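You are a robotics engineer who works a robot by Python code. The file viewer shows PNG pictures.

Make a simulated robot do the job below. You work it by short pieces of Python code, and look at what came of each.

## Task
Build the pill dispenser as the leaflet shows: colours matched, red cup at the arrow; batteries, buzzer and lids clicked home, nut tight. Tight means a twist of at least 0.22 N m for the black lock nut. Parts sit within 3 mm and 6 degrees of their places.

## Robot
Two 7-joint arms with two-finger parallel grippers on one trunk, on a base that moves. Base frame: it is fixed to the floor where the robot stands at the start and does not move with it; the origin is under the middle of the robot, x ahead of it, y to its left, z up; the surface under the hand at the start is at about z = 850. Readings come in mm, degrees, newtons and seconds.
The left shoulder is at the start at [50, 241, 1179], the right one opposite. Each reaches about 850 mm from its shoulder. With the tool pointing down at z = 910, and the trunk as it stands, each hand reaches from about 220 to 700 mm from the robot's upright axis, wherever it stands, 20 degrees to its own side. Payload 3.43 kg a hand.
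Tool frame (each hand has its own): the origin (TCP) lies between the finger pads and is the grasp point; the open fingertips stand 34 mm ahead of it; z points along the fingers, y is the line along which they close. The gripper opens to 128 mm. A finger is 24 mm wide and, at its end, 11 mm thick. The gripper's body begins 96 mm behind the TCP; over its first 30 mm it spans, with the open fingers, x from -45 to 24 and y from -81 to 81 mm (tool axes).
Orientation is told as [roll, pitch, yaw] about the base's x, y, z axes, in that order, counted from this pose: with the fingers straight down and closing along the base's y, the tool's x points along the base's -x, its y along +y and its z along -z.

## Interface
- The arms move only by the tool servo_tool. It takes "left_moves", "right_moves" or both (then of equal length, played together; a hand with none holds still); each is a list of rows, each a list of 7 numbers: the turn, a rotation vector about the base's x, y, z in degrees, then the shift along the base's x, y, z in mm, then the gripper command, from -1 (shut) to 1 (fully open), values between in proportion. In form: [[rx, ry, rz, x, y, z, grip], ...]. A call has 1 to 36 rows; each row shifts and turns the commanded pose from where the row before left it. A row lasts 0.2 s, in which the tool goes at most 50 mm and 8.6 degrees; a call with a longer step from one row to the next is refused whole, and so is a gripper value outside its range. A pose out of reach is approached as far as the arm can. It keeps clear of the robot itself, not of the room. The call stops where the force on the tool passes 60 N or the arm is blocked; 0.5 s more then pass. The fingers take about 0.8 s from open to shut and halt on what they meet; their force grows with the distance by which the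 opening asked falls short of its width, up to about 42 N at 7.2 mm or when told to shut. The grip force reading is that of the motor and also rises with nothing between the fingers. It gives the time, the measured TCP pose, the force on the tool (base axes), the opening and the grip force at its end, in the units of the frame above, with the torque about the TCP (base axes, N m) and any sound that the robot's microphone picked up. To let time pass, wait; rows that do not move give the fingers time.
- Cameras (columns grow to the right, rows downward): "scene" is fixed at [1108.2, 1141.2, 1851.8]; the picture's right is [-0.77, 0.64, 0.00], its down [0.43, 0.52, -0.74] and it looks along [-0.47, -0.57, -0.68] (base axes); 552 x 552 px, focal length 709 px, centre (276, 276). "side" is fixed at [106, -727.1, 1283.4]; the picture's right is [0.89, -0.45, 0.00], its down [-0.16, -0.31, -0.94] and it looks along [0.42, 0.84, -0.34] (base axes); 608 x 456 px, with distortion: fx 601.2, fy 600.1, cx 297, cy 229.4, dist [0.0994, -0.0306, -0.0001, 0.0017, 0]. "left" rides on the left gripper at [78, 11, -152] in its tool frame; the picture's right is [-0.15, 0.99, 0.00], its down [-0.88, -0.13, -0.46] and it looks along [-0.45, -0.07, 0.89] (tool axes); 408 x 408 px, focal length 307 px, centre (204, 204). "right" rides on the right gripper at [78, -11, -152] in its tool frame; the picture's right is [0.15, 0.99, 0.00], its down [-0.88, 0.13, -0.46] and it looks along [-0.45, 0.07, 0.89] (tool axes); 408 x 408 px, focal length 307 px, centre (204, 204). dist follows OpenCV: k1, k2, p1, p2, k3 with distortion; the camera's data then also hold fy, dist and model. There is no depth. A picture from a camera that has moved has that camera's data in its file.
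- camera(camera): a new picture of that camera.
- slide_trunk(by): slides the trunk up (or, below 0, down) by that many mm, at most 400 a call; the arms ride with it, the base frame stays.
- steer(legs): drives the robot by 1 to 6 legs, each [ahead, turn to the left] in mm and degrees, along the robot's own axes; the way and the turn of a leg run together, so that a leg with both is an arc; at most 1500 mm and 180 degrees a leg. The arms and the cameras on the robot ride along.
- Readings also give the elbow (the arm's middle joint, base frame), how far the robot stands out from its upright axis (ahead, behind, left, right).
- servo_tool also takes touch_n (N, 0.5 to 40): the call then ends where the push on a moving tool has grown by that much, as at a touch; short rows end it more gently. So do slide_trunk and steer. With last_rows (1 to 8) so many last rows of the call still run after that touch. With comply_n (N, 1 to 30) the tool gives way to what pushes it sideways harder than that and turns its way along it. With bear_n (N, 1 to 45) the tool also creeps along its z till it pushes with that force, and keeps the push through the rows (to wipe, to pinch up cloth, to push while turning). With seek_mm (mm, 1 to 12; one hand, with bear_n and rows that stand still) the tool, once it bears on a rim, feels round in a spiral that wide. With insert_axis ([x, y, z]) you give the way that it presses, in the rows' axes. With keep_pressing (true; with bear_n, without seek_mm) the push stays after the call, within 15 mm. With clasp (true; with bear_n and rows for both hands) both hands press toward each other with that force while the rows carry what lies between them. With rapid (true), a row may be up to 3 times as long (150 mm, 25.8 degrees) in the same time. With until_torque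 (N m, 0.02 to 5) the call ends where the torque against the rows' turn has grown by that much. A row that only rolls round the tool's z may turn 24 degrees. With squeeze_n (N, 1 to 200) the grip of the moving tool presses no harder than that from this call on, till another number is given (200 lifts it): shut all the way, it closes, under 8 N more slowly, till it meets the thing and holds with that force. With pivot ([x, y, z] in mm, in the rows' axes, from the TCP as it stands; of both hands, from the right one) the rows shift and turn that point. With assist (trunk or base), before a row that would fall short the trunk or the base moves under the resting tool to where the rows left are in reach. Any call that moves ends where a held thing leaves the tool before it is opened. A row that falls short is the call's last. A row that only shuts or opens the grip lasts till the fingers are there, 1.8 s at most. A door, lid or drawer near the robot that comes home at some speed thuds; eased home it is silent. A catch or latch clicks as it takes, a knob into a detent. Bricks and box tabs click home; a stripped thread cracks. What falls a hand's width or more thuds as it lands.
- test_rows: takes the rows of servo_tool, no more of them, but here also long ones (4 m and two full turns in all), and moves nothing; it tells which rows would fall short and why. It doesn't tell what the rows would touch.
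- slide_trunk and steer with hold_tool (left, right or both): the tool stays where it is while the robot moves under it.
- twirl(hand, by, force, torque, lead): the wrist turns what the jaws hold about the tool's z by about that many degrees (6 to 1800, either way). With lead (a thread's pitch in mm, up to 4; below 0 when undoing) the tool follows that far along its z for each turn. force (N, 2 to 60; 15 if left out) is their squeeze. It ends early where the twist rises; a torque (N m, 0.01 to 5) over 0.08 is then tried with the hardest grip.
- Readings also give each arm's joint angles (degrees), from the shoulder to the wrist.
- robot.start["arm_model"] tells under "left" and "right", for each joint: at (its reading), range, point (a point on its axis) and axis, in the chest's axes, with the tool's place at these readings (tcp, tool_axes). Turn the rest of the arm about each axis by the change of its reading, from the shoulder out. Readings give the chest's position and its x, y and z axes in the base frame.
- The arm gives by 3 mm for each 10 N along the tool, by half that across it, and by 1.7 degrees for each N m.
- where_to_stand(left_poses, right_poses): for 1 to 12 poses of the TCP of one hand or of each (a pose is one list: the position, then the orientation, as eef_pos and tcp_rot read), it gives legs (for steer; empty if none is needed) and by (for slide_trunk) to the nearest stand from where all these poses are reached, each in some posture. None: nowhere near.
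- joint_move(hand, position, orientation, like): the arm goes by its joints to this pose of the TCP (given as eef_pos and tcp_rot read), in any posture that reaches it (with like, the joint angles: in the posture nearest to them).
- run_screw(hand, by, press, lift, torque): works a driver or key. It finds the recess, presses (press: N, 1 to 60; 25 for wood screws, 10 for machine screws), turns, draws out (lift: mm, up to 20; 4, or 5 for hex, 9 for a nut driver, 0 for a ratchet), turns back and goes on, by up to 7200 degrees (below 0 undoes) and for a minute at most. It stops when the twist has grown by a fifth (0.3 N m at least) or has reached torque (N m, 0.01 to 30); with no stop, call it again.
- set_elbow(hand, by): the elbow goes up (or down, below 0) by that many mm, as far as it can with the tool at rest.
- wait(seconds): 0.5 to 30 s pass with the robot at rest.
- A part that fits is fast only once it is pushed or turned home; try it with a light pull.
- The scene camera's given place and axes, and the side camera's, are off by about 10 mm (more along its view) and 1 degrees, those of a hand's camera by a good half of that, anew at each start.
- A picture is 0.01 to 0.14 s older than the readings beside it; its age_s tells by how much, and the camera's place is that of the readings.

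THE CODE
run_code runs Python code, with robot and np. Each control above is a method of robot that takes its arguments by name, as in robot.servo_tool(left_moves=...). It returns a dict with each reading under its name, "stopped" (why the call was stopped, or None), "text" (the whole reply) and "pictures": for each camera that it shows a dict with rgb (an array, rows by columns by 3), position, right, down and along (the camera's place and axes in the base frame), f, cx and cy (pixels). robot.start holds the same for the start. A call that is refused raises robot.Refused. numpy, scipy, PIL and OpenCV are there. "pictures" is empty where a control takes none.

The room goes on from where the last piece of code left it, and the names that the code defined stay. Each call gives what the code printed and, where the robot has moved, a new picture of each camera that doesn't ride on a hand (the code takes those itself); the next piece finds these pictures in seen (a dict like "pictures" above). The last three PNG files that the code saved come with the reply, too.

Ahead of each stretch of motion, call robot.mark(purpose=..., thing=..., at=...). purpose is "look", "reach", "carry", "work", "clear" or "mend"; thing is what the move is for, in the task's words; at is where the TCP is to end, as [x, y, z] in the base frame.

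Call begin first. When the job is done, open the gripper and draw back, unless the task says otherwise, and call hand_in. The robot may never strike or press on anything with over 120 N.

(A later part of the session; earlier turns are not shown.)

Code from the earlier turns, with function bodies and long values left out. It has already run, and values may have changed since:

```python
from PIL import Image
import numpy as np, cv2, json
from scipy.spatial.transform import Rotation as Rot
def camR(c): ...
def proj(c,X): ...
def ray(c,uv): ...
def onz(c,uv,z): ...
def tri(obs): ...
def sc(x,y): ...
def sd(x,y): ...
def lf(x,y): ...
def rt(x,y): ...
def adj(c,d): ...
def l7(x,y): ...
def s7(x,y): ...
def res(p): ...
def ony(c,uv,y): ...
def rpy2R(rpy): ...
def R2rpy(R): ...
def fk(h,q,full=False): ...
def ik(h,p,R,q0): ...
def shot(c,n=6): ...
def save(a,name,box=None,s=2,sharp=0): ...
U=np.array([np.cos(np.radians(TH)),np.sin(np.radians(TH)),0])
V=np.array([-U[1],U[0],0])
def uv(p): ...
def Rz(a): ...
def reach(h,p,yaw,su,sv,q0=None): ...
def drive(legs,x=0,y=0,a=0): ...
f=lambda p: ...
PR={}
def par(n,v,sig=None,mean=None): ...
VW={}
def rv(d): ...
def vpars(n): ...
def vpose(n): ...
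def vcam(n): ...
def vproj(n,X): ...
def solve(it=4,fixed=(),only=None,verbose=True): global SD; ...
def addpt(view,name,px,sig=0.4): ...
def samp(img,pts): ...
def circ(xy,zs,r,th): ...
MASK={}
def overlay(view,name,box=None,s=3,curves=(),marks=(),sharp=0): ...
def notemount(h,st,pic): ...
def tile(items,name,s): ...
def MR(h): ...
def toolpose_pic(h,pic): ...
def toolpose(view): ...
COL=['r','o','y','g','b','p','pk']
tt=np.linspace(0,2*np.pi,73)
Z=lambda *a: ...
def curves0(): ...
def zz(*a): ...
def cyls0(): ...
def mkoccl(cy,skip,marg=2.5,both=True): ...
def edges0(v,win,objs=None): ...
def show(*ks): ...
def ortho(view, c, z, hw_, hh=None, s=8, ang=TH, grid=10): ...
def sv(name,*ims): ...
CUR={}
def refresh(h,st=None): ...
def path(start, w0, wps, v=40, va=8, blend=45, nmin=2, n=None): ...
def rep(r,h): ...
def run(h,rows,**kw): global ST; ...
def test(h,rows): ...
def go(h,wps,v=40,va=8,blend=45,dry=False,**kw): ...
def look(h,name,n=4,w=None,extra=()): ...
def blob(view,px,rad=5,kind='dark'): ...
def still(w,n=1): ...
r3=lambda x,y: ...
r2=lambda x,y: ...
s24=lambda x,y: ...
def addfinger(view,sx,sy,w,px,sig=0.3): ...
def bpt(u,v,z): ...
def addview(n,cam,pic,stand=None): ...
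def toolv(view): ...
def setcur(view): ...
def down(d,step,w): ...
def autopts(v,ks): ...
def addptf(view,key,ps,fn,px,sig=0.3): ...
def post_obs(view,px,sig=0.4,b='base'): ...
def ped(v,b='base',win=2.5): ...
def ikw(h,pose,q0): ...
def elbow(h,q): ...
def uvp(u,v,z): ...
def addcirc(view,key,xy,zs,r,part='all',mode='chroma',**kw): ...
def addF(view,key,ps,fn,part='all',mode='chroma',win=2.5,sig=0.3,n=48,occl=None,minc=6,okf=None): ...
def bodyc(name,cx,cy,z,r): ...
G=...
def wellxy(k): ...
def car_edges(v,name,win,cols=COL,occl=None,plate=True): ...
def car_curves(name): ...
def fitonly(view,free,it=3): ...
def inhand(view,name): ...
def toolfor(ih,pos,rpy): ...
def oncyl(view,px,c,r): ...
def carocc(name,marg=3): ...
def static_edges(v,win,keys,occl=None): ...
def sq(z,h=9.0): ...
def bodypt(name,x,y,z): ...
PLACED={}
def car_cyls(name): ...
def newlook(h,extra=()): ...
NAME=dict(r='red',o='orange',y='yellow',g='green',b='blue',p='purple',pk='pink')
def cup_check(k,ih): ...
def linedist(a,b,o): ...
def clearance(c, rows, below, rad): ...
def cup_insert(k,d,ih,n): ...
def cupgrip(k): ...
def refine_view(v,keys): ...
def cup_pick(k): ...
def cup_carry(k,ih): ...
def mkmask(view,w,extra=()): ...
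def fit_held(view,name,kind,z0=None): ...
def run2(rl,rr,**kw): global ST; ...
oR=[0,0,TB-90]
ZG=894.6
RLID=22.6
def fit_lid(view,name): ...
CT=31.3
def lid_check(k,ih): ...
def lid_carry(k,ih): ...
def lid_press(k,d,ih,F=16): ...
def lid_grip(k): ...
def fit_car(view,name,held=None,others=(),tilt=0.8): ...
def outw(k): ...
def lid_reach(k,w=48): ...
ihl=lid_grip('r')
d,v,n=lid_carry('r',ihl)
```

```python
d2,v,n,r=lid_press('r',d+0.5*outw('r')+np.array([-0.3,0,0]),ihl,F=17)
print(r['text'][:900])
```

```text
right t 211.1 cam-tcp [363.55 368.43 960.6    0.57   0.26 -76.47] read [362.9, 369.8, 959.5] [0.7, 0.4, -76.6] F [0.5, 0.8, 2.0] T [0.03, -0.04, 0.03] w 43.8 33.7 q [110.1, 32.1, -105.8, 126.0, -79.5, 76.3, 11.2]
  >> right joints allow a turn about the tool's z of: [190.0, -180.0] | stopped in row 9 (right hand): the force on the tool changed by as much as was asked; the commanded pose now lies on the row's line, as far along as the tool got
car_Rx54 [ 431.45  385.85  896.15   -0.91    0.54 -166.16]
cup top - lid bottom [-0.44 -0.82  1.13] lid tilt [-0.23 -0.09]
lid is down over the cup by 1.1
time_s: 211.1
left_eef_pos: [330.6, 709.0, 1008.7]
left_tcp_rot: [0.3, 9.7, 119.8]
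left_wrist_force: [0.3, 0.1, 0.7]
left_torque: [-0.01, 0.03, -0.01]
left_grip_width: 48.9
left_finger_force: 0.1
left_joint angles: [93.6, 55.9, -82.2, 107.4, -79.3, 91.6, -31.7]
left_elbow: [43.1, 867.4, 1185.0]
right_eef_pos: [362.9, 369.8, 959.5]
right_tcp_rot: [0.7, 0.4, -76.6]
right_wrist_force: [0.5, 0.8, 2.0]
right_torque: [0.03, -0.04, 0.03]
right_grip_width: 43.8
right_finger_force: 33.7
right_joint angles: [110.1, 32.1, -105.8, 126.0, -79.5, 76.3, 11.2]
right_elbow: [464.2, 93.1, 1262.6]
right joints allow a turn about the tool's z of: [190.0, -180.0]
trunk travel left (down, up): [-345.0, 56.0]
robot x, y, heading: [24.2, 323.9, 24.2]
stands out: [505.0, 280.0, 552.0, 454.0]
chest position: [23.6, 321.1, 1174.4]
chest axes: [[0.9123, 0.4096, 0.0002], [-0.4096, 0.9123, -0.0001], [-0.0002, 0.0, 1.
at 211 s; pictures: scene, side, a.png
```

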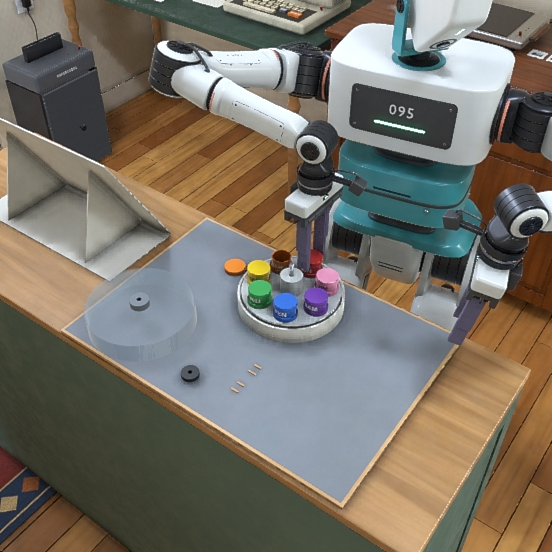

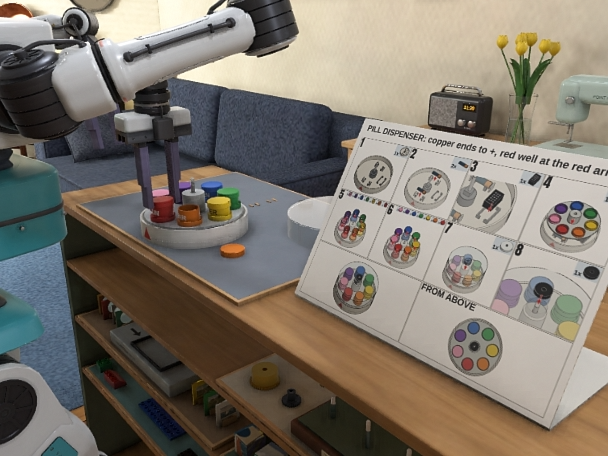

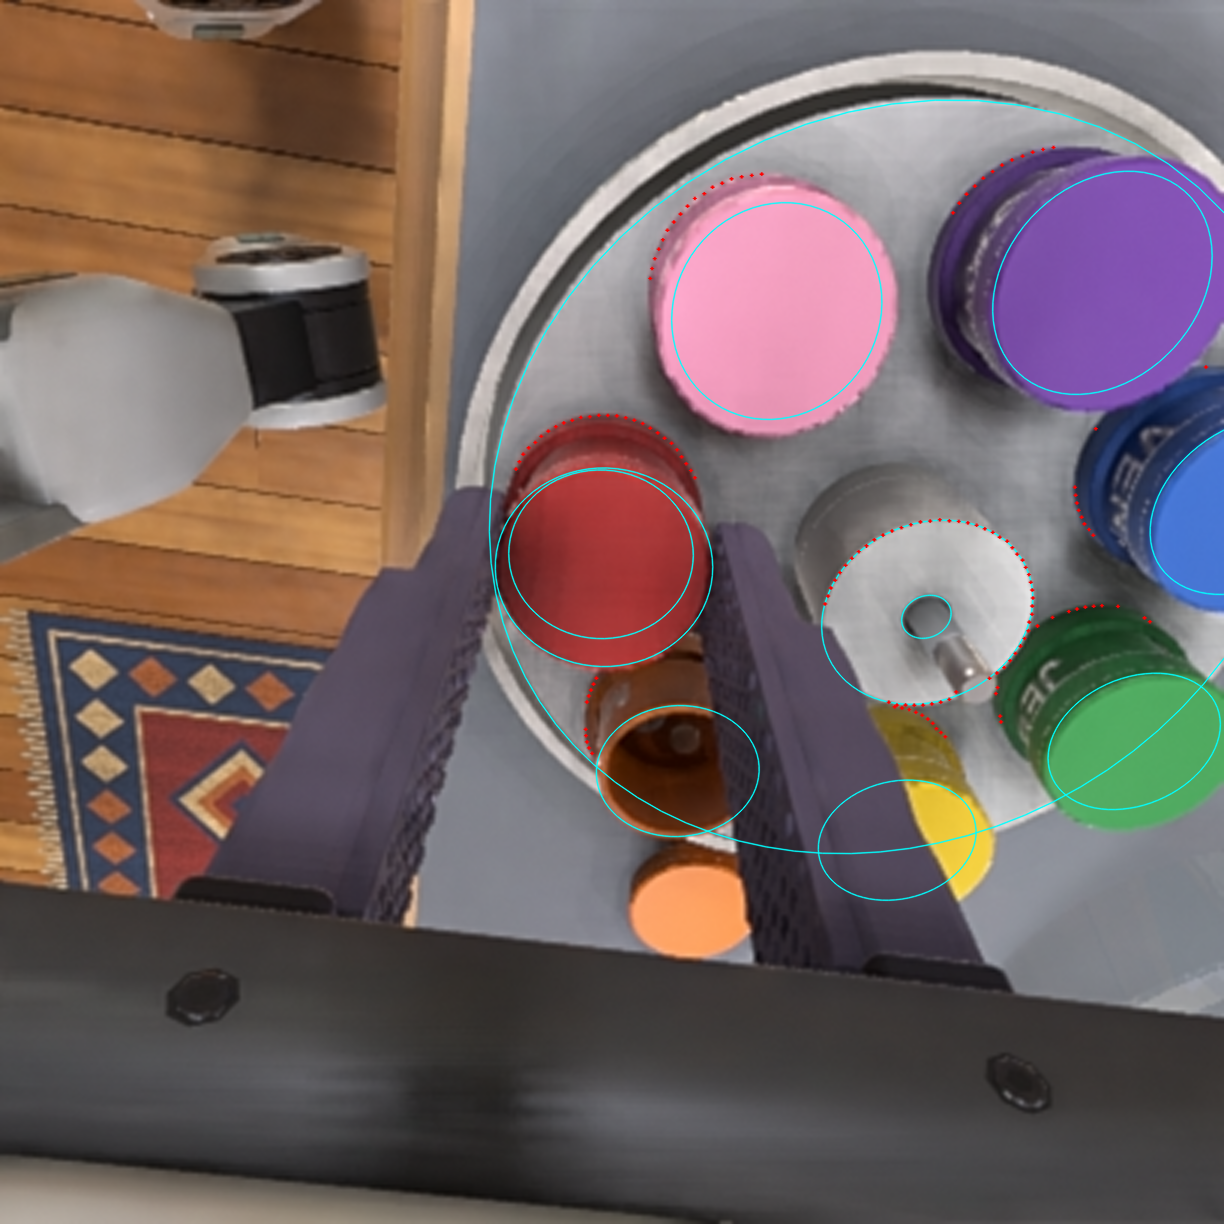

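```python
for vv,fn in (('Rx53','a.png'),('Rx54','b.png')):
    nn='car_'+vv
    overlay(vv,fn,(145,120,255,235),9,[bodyc(nn,*wellxy('r'),CT,20)(tt),bodyc(nn,*wellxy('r'),G['hw'],G['rw'])(tt),bodyc('hc_'+vv,0,0,0,RLID)(tt),bodyc('hc_'+vv,0,0,-10,RLID)(tt)])
```

```text
at 211 s; pictures: a.png, b.png
```

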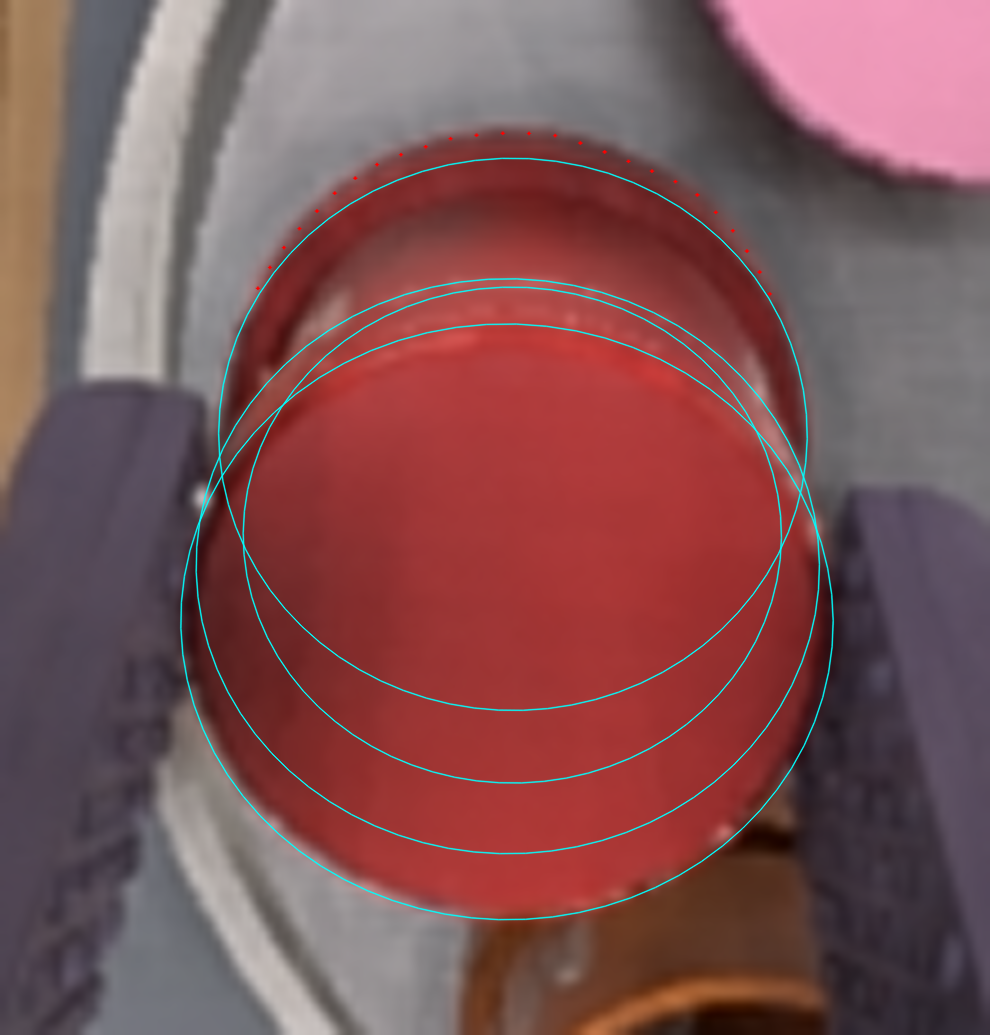

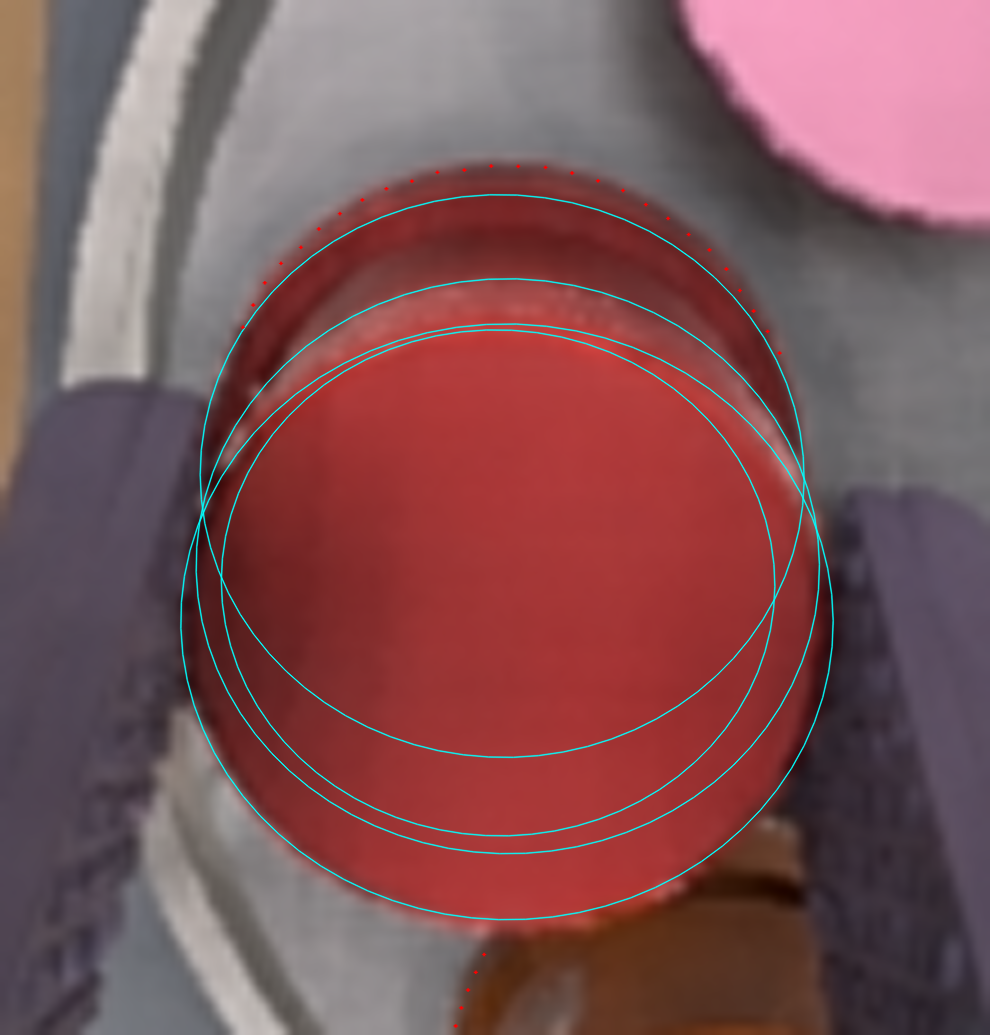

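```python
def lid_edges(view,ih,win=3):
    R,p=toolv(view); top=p+R@ih[1]; nm='tmpl'
    par(nm,[*top,*Rot.from_matrix(R@ih[0]).as_euler('xyz',degrees=True)])
    return nm
# radial profile of the lid outline in both views
def prof(view,th):
    nm=lid_edges(view,ihl); X=bodyc(nm,0,0,0,RLID)(th); px=vproj(view,X); c=px.mean(0)
    out=[]
    for q in px:
        nr=(q-c)/np.linalg.norm(q-c); s=np.arange(-6,6.01,0.25); I=samp(VW[view]['pic']['rgb'].astype(np.float32),q+s[:,None]*nr)
        out.append(I)
    return np.array(out),px
th=np.linspace(0,2*np.pi,180,endpoint=False)
A,px=prof('Rx53',th); B,_=prof('Rx54',th)
im=np.concatenate([A.transpose(1,0,2),B.transpose(1,0,2)],0)
im=cv2.resize(np.clip(im*1.3,0,255).astype(np.uint8),None,fx=6,fy=6,interpolation=cv2.INTER_CUBIC)
for y in (24.5*6,(49+24.5)*6): cv2.line(im,(0,int(y)),(im.shape[1],int(y)),(0,255,255),1)
Image.fromarray(im).save('a.png'); print(px[::15].round(1))
PR.pop('tmpl')
```

```text
[[234.3 202.8]
 [237.4 186.1]
 [230.7 169.7]
 [215.3 158.6]
 [195.7 156.4]
 [177.9 163.8]
 [167.  178.4]
 [165.8 195.6]
 [173.9 210.6]
 [188.7 220.1]
 [206.4 221.9]
 [222.9 215.7]]
at 211 s; pictures: a.png
```

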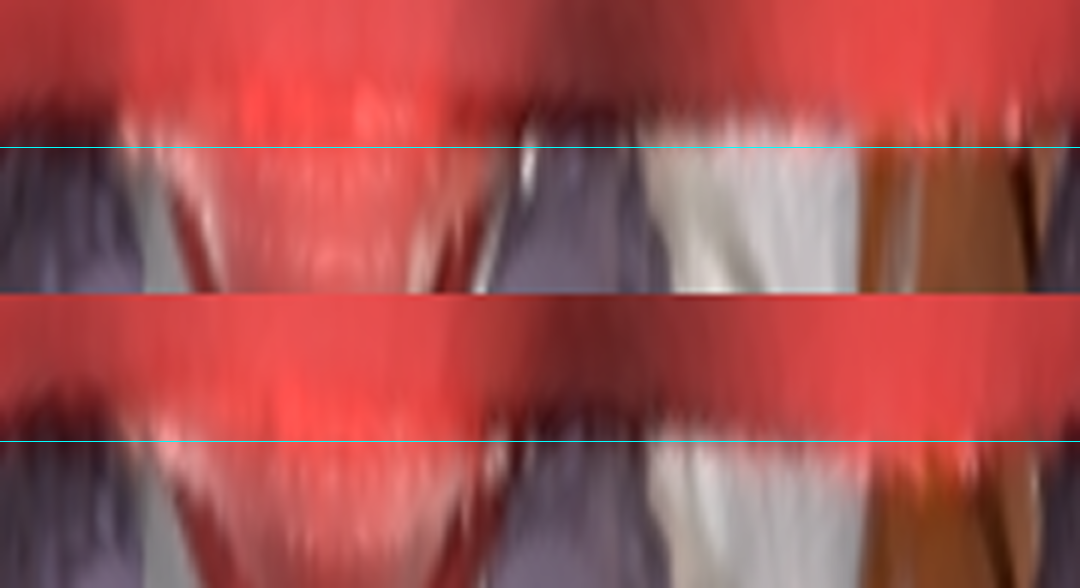

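```python
c=CUR['right']; sh=-0.7*U-1.15*V
robot.mark(purpose='work',thing='red lid',at=[float(c[0]+sh[0]),float(c[1]+sh[1]),954.0])
rows=[[0,0,0,float(sh[0]*0.6),float(sh[1]*0.6),0.4,-1],[0,0,0,float(sh[0]*0.4),float(sh[1]*0.4),0,-1]]+down(20,2.0,0)
r=run('right',rows,touch_n=17)
d2,v,n=lid_check('r',ihl); print(d2)
```

```text
right t 213.7 cam-tcp [362.85 368.3  952.75   0.43   0.58 -76.6 ] read [362.6, 366.9, 952.7] [0.5, 0.4, -76.7] F [-0.2, 1.6, 2.7] T [0.06, 0.01, -0.02] w 43.8 33.8 q [109.1, 32.4, -106.1, 126.4, -80.7, 75.7, 11.5]
  >> right joints allow a turn about the tool's z of: [190.0, -180.0] | heard: snap | stopped in row 10 (right hand): the force on the tool changed by as much as was asked; the commanded pose now lies on the row's line, as far along as the tool got
car_Rx55 [ 431.72  386.33  895.54    0.06    2.06 -166.12]
cup top - lid bottom [-0.23 -0.09  6.49] lid tilt [-0.03 -0.36]
[-0.23 -0.09  6.49]
at 214 s; pictures: scene, side, a.png
```

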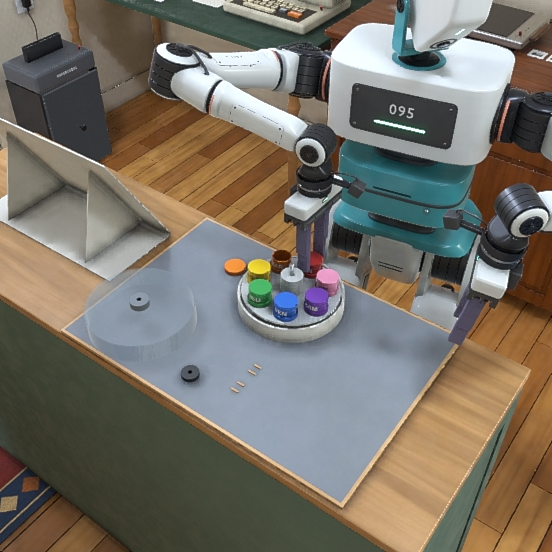

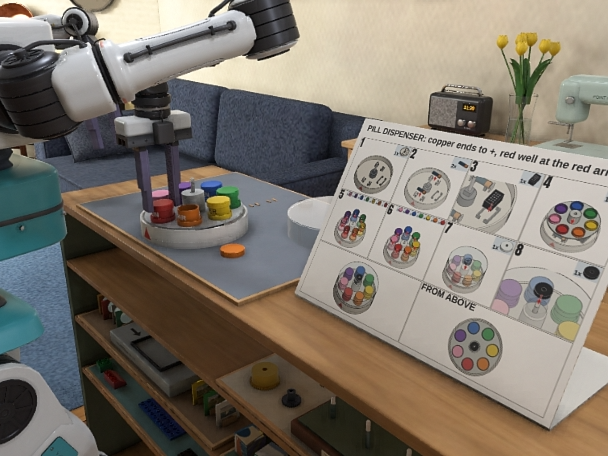

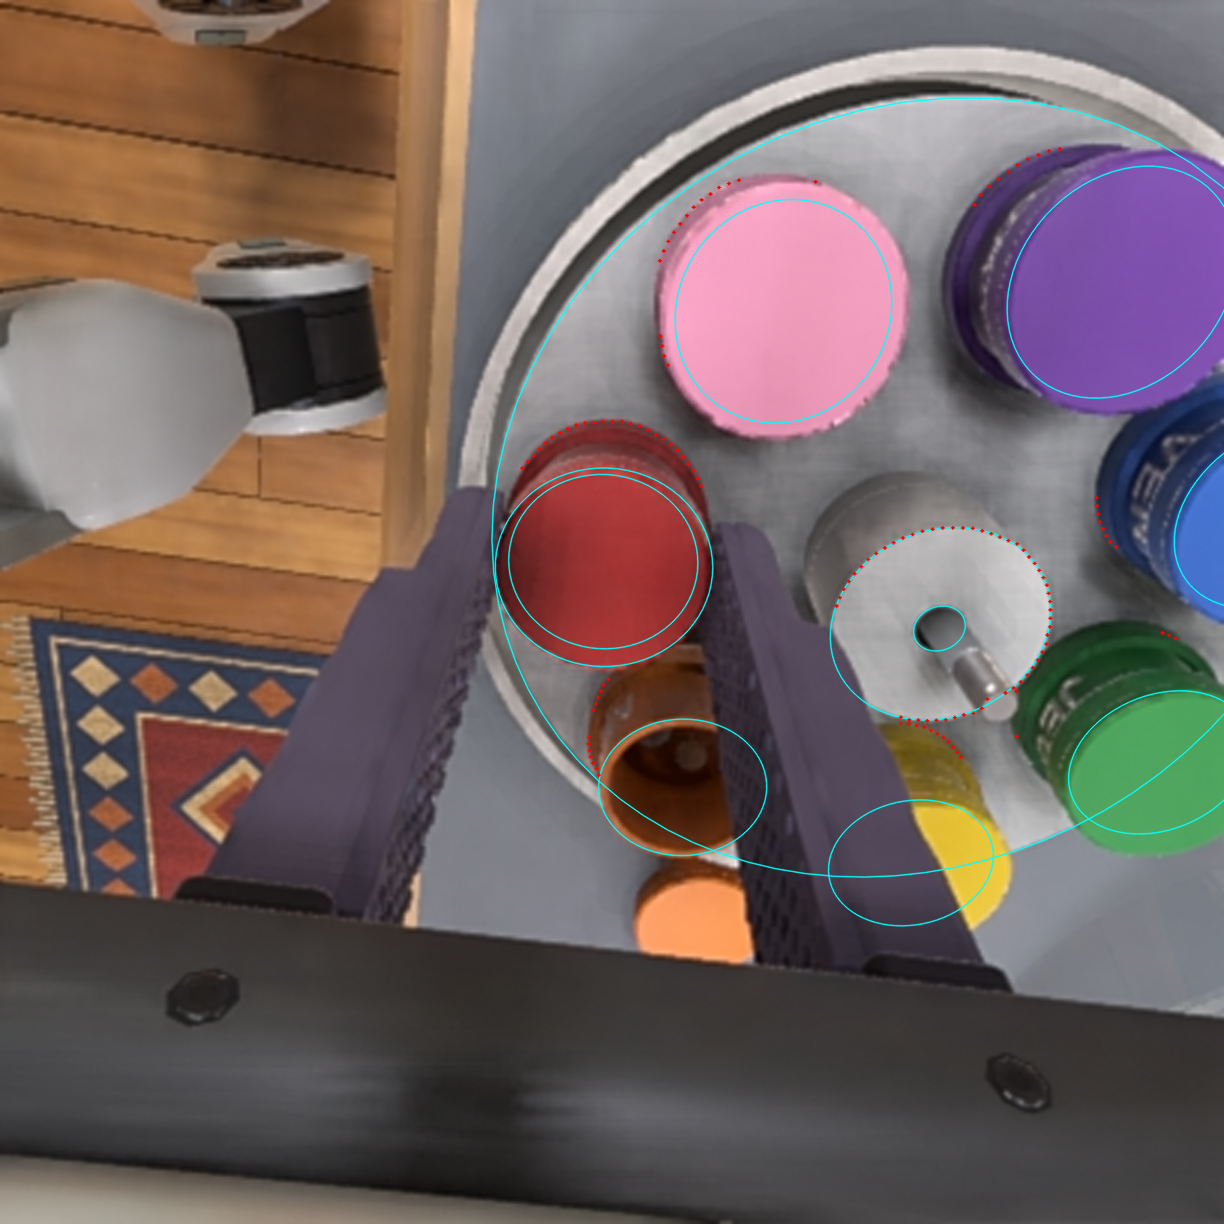

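```python
PLACED['r']='lid'; PR['carF'][5]=PR[n][5]
lid_reach('o'); ihl=lid_grip('o'); d,v,n=lid_carry('o',ihl)
```

```text
clear 21.5 every row is in reach
right t 216.1 cam-tcp [451.32 229.22 911.2   -0.38  -0.4  -76.08] read [451.6, 230.2, 911.4] [-0.2, -0.4, -76.1] F [-0.1, 0.9, 0.4] T [0.05, -0.04, -0.01] w 53.2 0.0 q [104.8, 63.3, -113.3, 127.4, -90.6, 78.6, -17.0]
  >> right joints allow a turn about the tool's z of: [190.0, -150.0]
Rx56 [ 0.02  0.03  0.    0.52 -0.31 -0.36] [451.69 229.89 911.35  -0.36  -0.38 -76.07]
right t 217.8 cam-tcp [452.01 232.42 895.96   0.07  -0.16 -76.09] read [451.7, 232.9, 895.3] [0.2, -0.2, -76.1] F [-0.1, 0.4, -0.5] T [0.0, 0.0, 0.0] w 43.8 32.3 q [102.5, 62.6, -114.1, 127.1, -93.4, 76.5, -15.9]
  >> right joints allow a turn about the tool's z of: [180.0, -150.0]
Rx57 [0. 0. 0. 0. 0. 0.] [452.01 232.42 895.96   0.07  -0.16 -76.09]
in hand [-1.21 -0.25 27.12] [39, 39, 39] [('hl_omid', 1, -0.25), ('hl_ot', 25, 0.13), ('hl_on', 23, 0.26)]
clear 27.9 every row is in reach
right t 219.9 cam-tcp [400.42 323.59 969.33   0.26   0.04 -76.61] read [401.4, 323.3, 968.7] [0.2, 0.0, -76.6] F [0.2, -1.1, 1.0] T [0.01, -0.01, 0.04] w 43.8 32.1 q [110.8, 43.7, -106.3, 127.1, -79.2, 79.9, 1.1]
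  >> right joints allow a turn about the tool's z of: [190.0, -170.0]
car_Rx58 [ 431.88  386.71  895.35   -0.28   -0.36 -166.05]
cup top - lid bottom [ 2.26  0.33 -5.54] lid tilt [-0.14 -0.24]
at 220 s; pictures: scene, side, b.png, a.png
```

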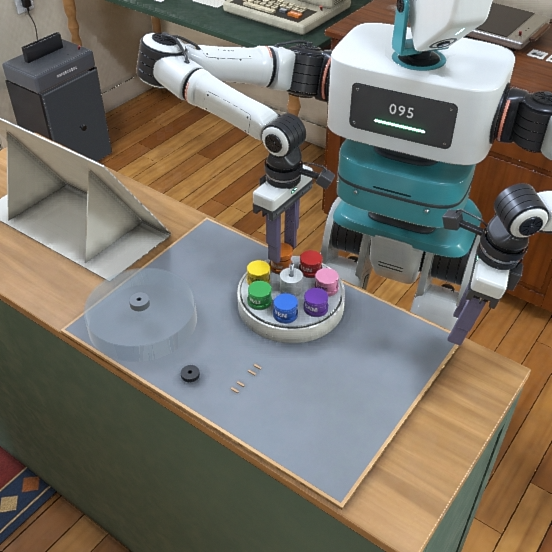

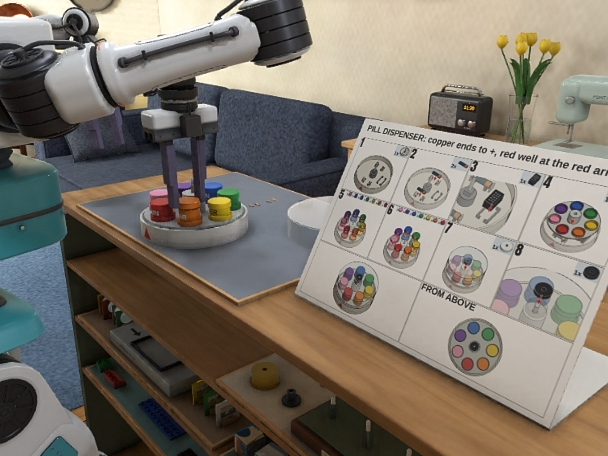

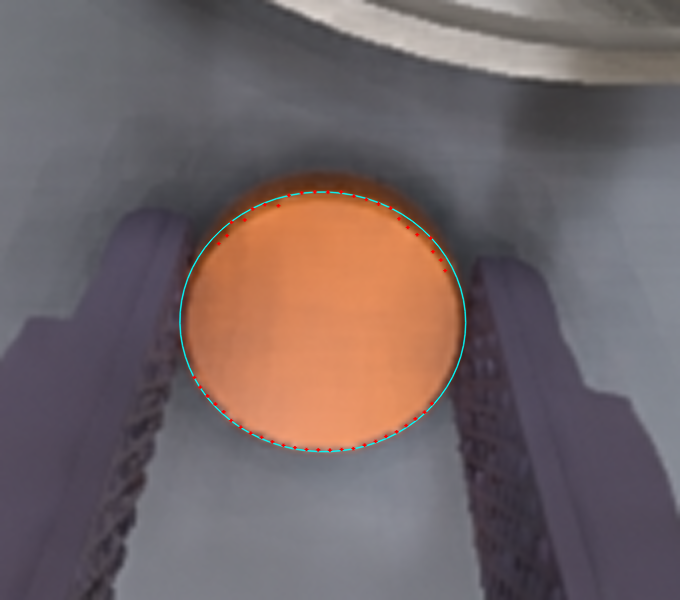

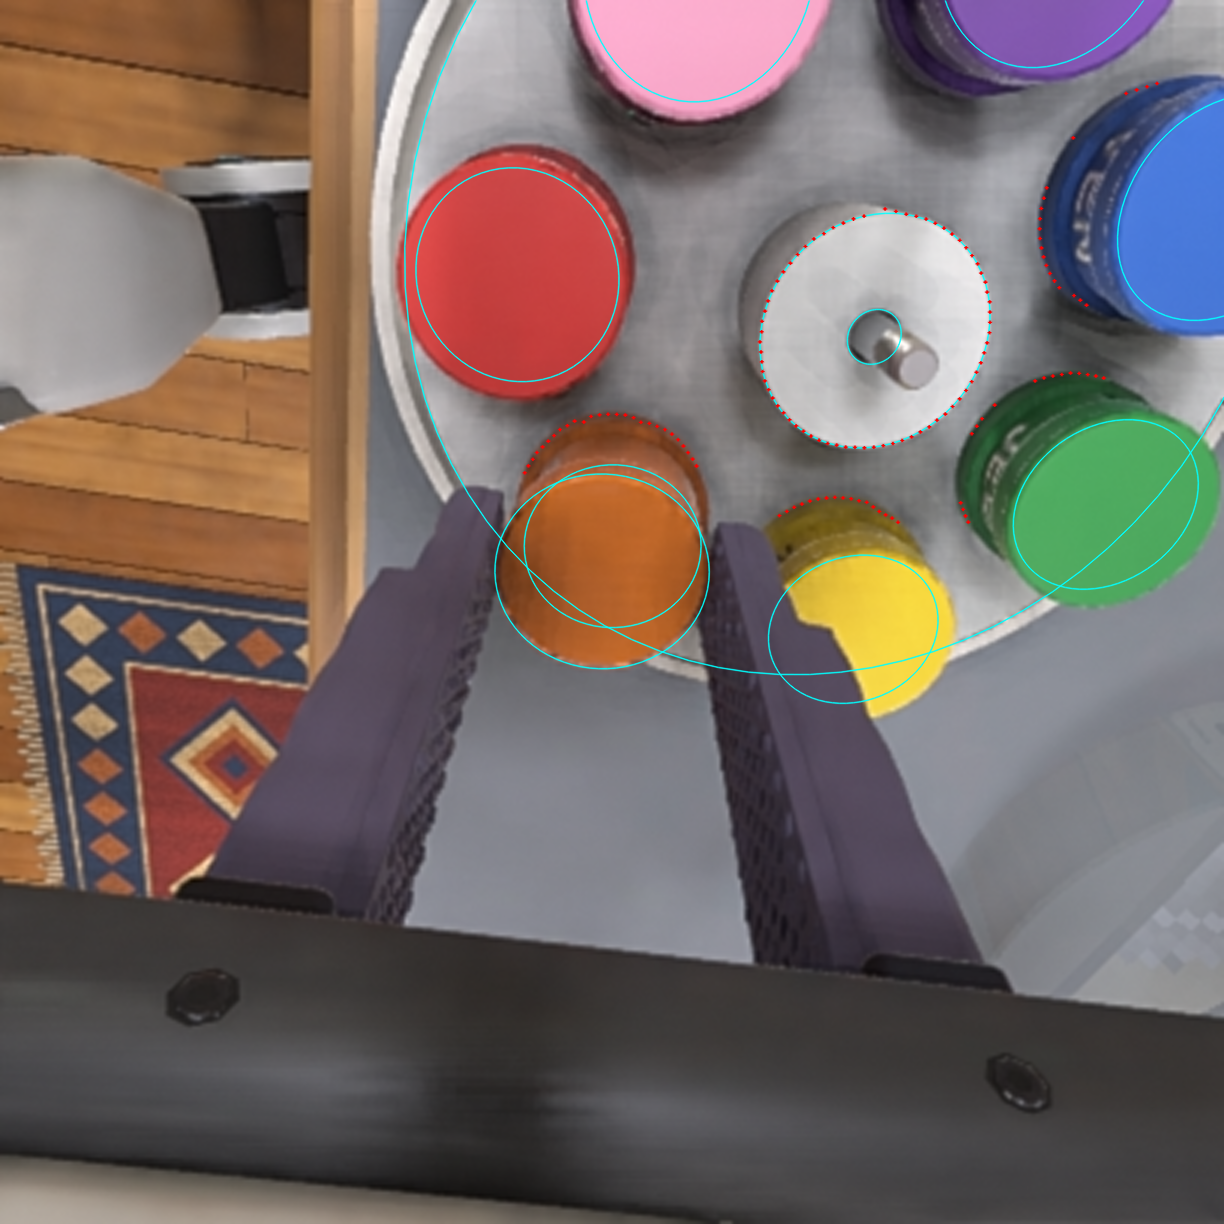

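```python
d2,v,n,r=lid_press('o',d+0.7*outw('o')+np.array([-0.25,-0.3,0]),ihl,F=17)
```

```text
right t 222.6 cam-tcp [403.55 322.97 956.46   0.22  -0.13 -76.68] read [402.6, 324.4, 955.6] [0.3, -0.2, -76.7] F [0.1, -2.0, 4.1] T [-0.06, -0.1, -0.02] w 44.1 32.5 q [109.1, 43.6, -107.2, 126.7, -81.4, 79.1, 1.1]
  >> right joints allow a turn about the tool's z of: [170.0, -170.0] | heard: snap | stopped in row 11 (right hand): the force on the tool changed by as much as was asked; the commanded pose now lies on the row's line, as far along as the tool got
car_Rx59 [ 431.52  386.7   895.69   -2.9     0.25 -165.59]
cup top - lid bottom [-0.68 -0.57  4.64] lid tilt [-0.15 -0.06]
lid is down over the cup by 4.6
at 223 s; pictures: scene, side, a.png
```

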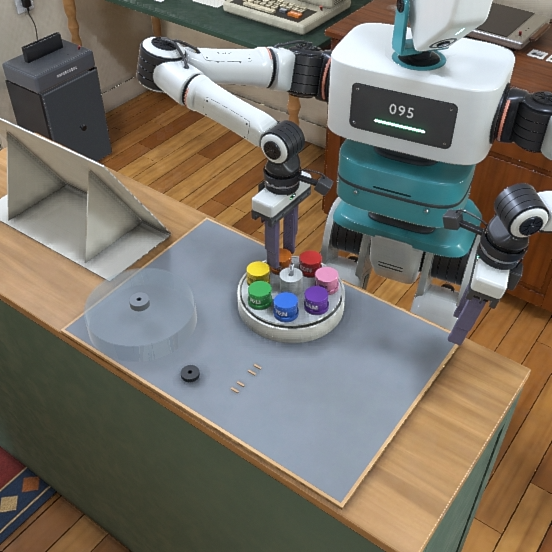

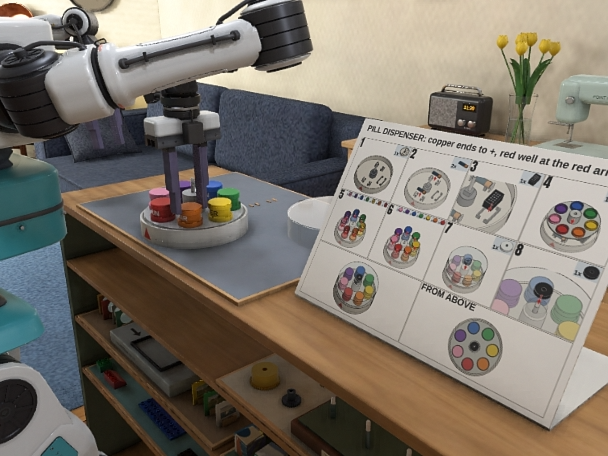

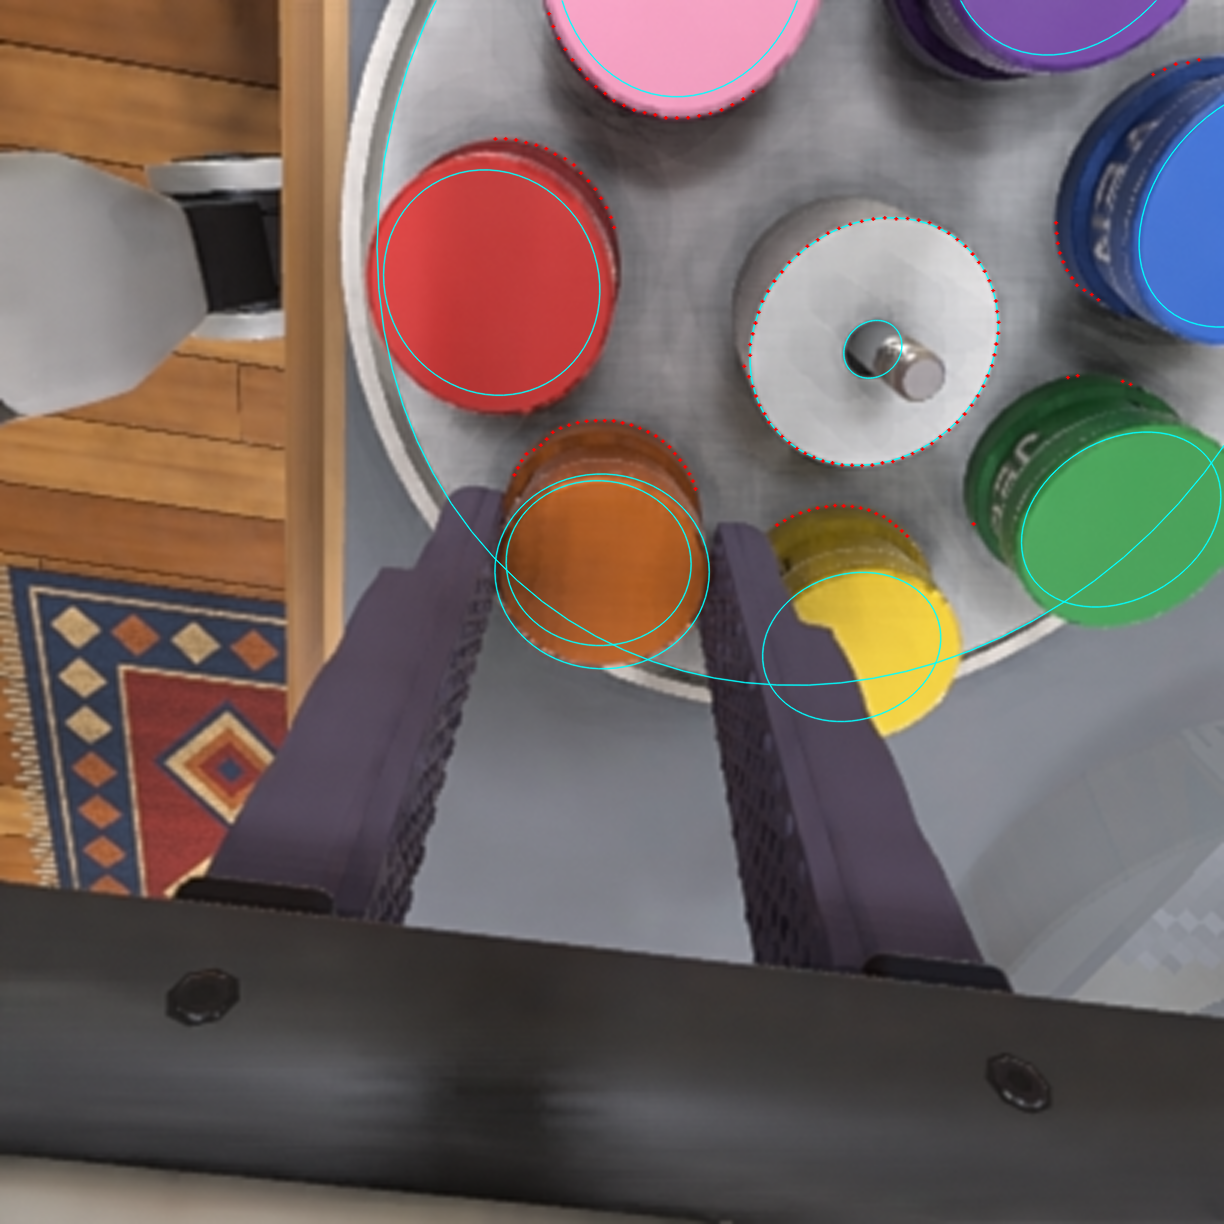

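```python
PLACED['o']='lid'
print([ (k,VW[k]['cam']) for k in VW])
pc=np.r_[PR['p_cover']]
print(pc)
for k in VW:
    R,p=vpose(k)
    if (pc-p)@R[:,2]>50:
        q=vproj(k,pc[None])[0]; h,w=VW[k]['pic']['rgb'].shape[:2]
        if 0<q[0]<w and 0<q[1]<h: print(k,q.round(0),np.linalg.norm(pc-p).round(0),p.round(0), (k in MASK and MASK[k][int(q[1]),int(q[0])]))
```

```text
[('scene0', 'scene'), ('side0', 'side'), ('L0', 'left'), ('R0', 'right'), ('L1', 'left'), ('R1', 'right'), ('R2', 'right'), ('R3', 'right'), ('R4', 'right'), ('R5', 'right'), ('R6', 'right'), ('R7', 'right'), ('R8', 'right'), ('R9', 'right'), ('R10', 'right'), ('R11', 'right'), ('R12', 'right'), ('R13', 'right'), ('R14', 'right'), ('R15', 'right'), ('R16', 'right'), ('L2', 'left'), ('L3', 'left'), ('L4', 'left'), ('scene2', 'scene'), ('side2', 'side'), ('L5', 'left'), ('scene3', 'scene'), ('side3', 'side'), ('L6', 'left'), ('scene4', 'scene'), ('side4', 'side'), ('L7', 'left'), ('scene5', 'scene'), ('side5', 'side'), ('Lx8', 'left'), ('Lx9', 'left'), ('Lx10', 'left'), ('Lx11', 'left'), ('Lx12', 'left'), ('Lx13', 'left'), ('Lx14', 'left'), ('Lx15', 'left'), ('Lx16', 'left'), ('Lx17', 'left'), ('Lx18', 'left'), ('Lx19', 'left'), ('Lx20', 'left'), ('Lx21', 'left'), ('Lx22', 'left'), ('Lx23', 'left'), ('Lx24', 'left'), ('Lx25', 'left'), ('Lx26', 'left'), ('Lx27', 'left'), ('Lx28', 'left'), ('Rx29', 'right'), ('scene6', 'scene'), ('side6', 'side'), ('Rx30', 'right'), ('Rx31', 'right'), ('Rx32', 'right'), ('Rx33', 'right'), ('Rx34', 'right'), ('Rx35', 'right'), ('Rx36', 'right'), ('Rx37', 'right'), ('Rx38', 'right'), ('Rx39', 'right'), ('Rx40', 'right'), ('Rx41', 'right'), ('Rx42', 'right'), ('Rx43', 'right'), ('Rx44', 'right'), ('Rx45', 'right'), ('Rx46', 'right'), ('Rx47', 'right'), ('Rx48', 'right'), ('Rx49',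 'right'), ('Rx50', 'right'), ('Rx51', 'right'), ('Rx52', 'right'), ('Rx53', 'right'), ('Rx54', 'right'), ('Rx55', 'right'), ('Rx56', 'right'), ('Rx57', 'right'), ('Rx58', 'right'), ('Rx59', 'right')]
[682.03 232.1  915.93]
scene0 [139. 299.] 1377.0 [1118. 1136. 1859.] False
side0 [342. 206.] 1187.0 [ 103. -734. 1289.] 1
L0 [231. 348.] 711.0 [ 116.  249. 1347.] 1
R0 [290. 304.] 613.0 [ 291.   16. 1336.] 0
R11 [214. 381.] 295.0 [ 583.  459. 1076.] 1
scene2 [139. 299.] 1377.0 [1118. 1136. 1859.] False
side2 [342. 206.] 1187.0 [ 103. -734. 1289.] False
scene3 [139. 299.] 1377.0 [1118. 1136. 1859.] False
side3 [342. 206.] 1187.0 [ 103. -734. 1289.] False
scene4 [139. 299.] 1377.0 [1118. 1136. 1859.] False
side4 [342. 206.] 1187.0 [ 103. -734. 1289.] False
scene5 [139. 299.] 1377.0 [1118. 1136. 1859.] False
side5 [342. 206.] 1187.0 [ 103. -734. 1289.] False
scene6 [139. 299.] 1377.0 [1118. 1136. 1859.] False
side6 [342. 206.] 1187.0 [ 103. -734. 1289.] False
Rx31 [380. 343.] 360.0 [ 434.  401. 1116.] 1
Rx32 [386. 351.] 354.0 [ 435.  402. 1103.] 1
Rx35 [318. 363.] 364.0 [ 473.  450. 1120.] 1
Rx36 [324. 370.] 359.0 [ 470.  449. 1108.] 1
Rx37 [324. 370.] 359.0 [ 470.  449. 1108.] 1
Rx38 [327. 375.] 356.0 [ 471.  449. 1104.] 1
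Rx41 [301. 397.] 411.0 [ 456.  509. 1119.] 1
at 223 s; pictures: none, as the robot has not moved
```

```python
sd=shot('side',16); scn=shot('scene',16)
def crop(img,box,s,sharp=0.8):
    a=img[box[1]:box[3],box[0]:box[2]].astype(np.float32)
    a=a+sharp*(a-cv2.GaussianBlur(a,(0,0),1.0))
    return np.clip(cv2.resize(a,None,fx=s,fy=s,interpolation=cv2.INTER_CUBIC),0,255).astype(np.uint8)
Image.fromarray(crop(sd['rgb'],(320,230,608,400),5)).save('a.png')
Image.fromarray(crop(scn['rgb'],(70,250,270,410),6)).save('b.png')
overlay('R0','c.png',(200,220,380,400),6,sharp=0.8)
```

```text
at 223 s; pictures: a.png, b.png, c.png
```

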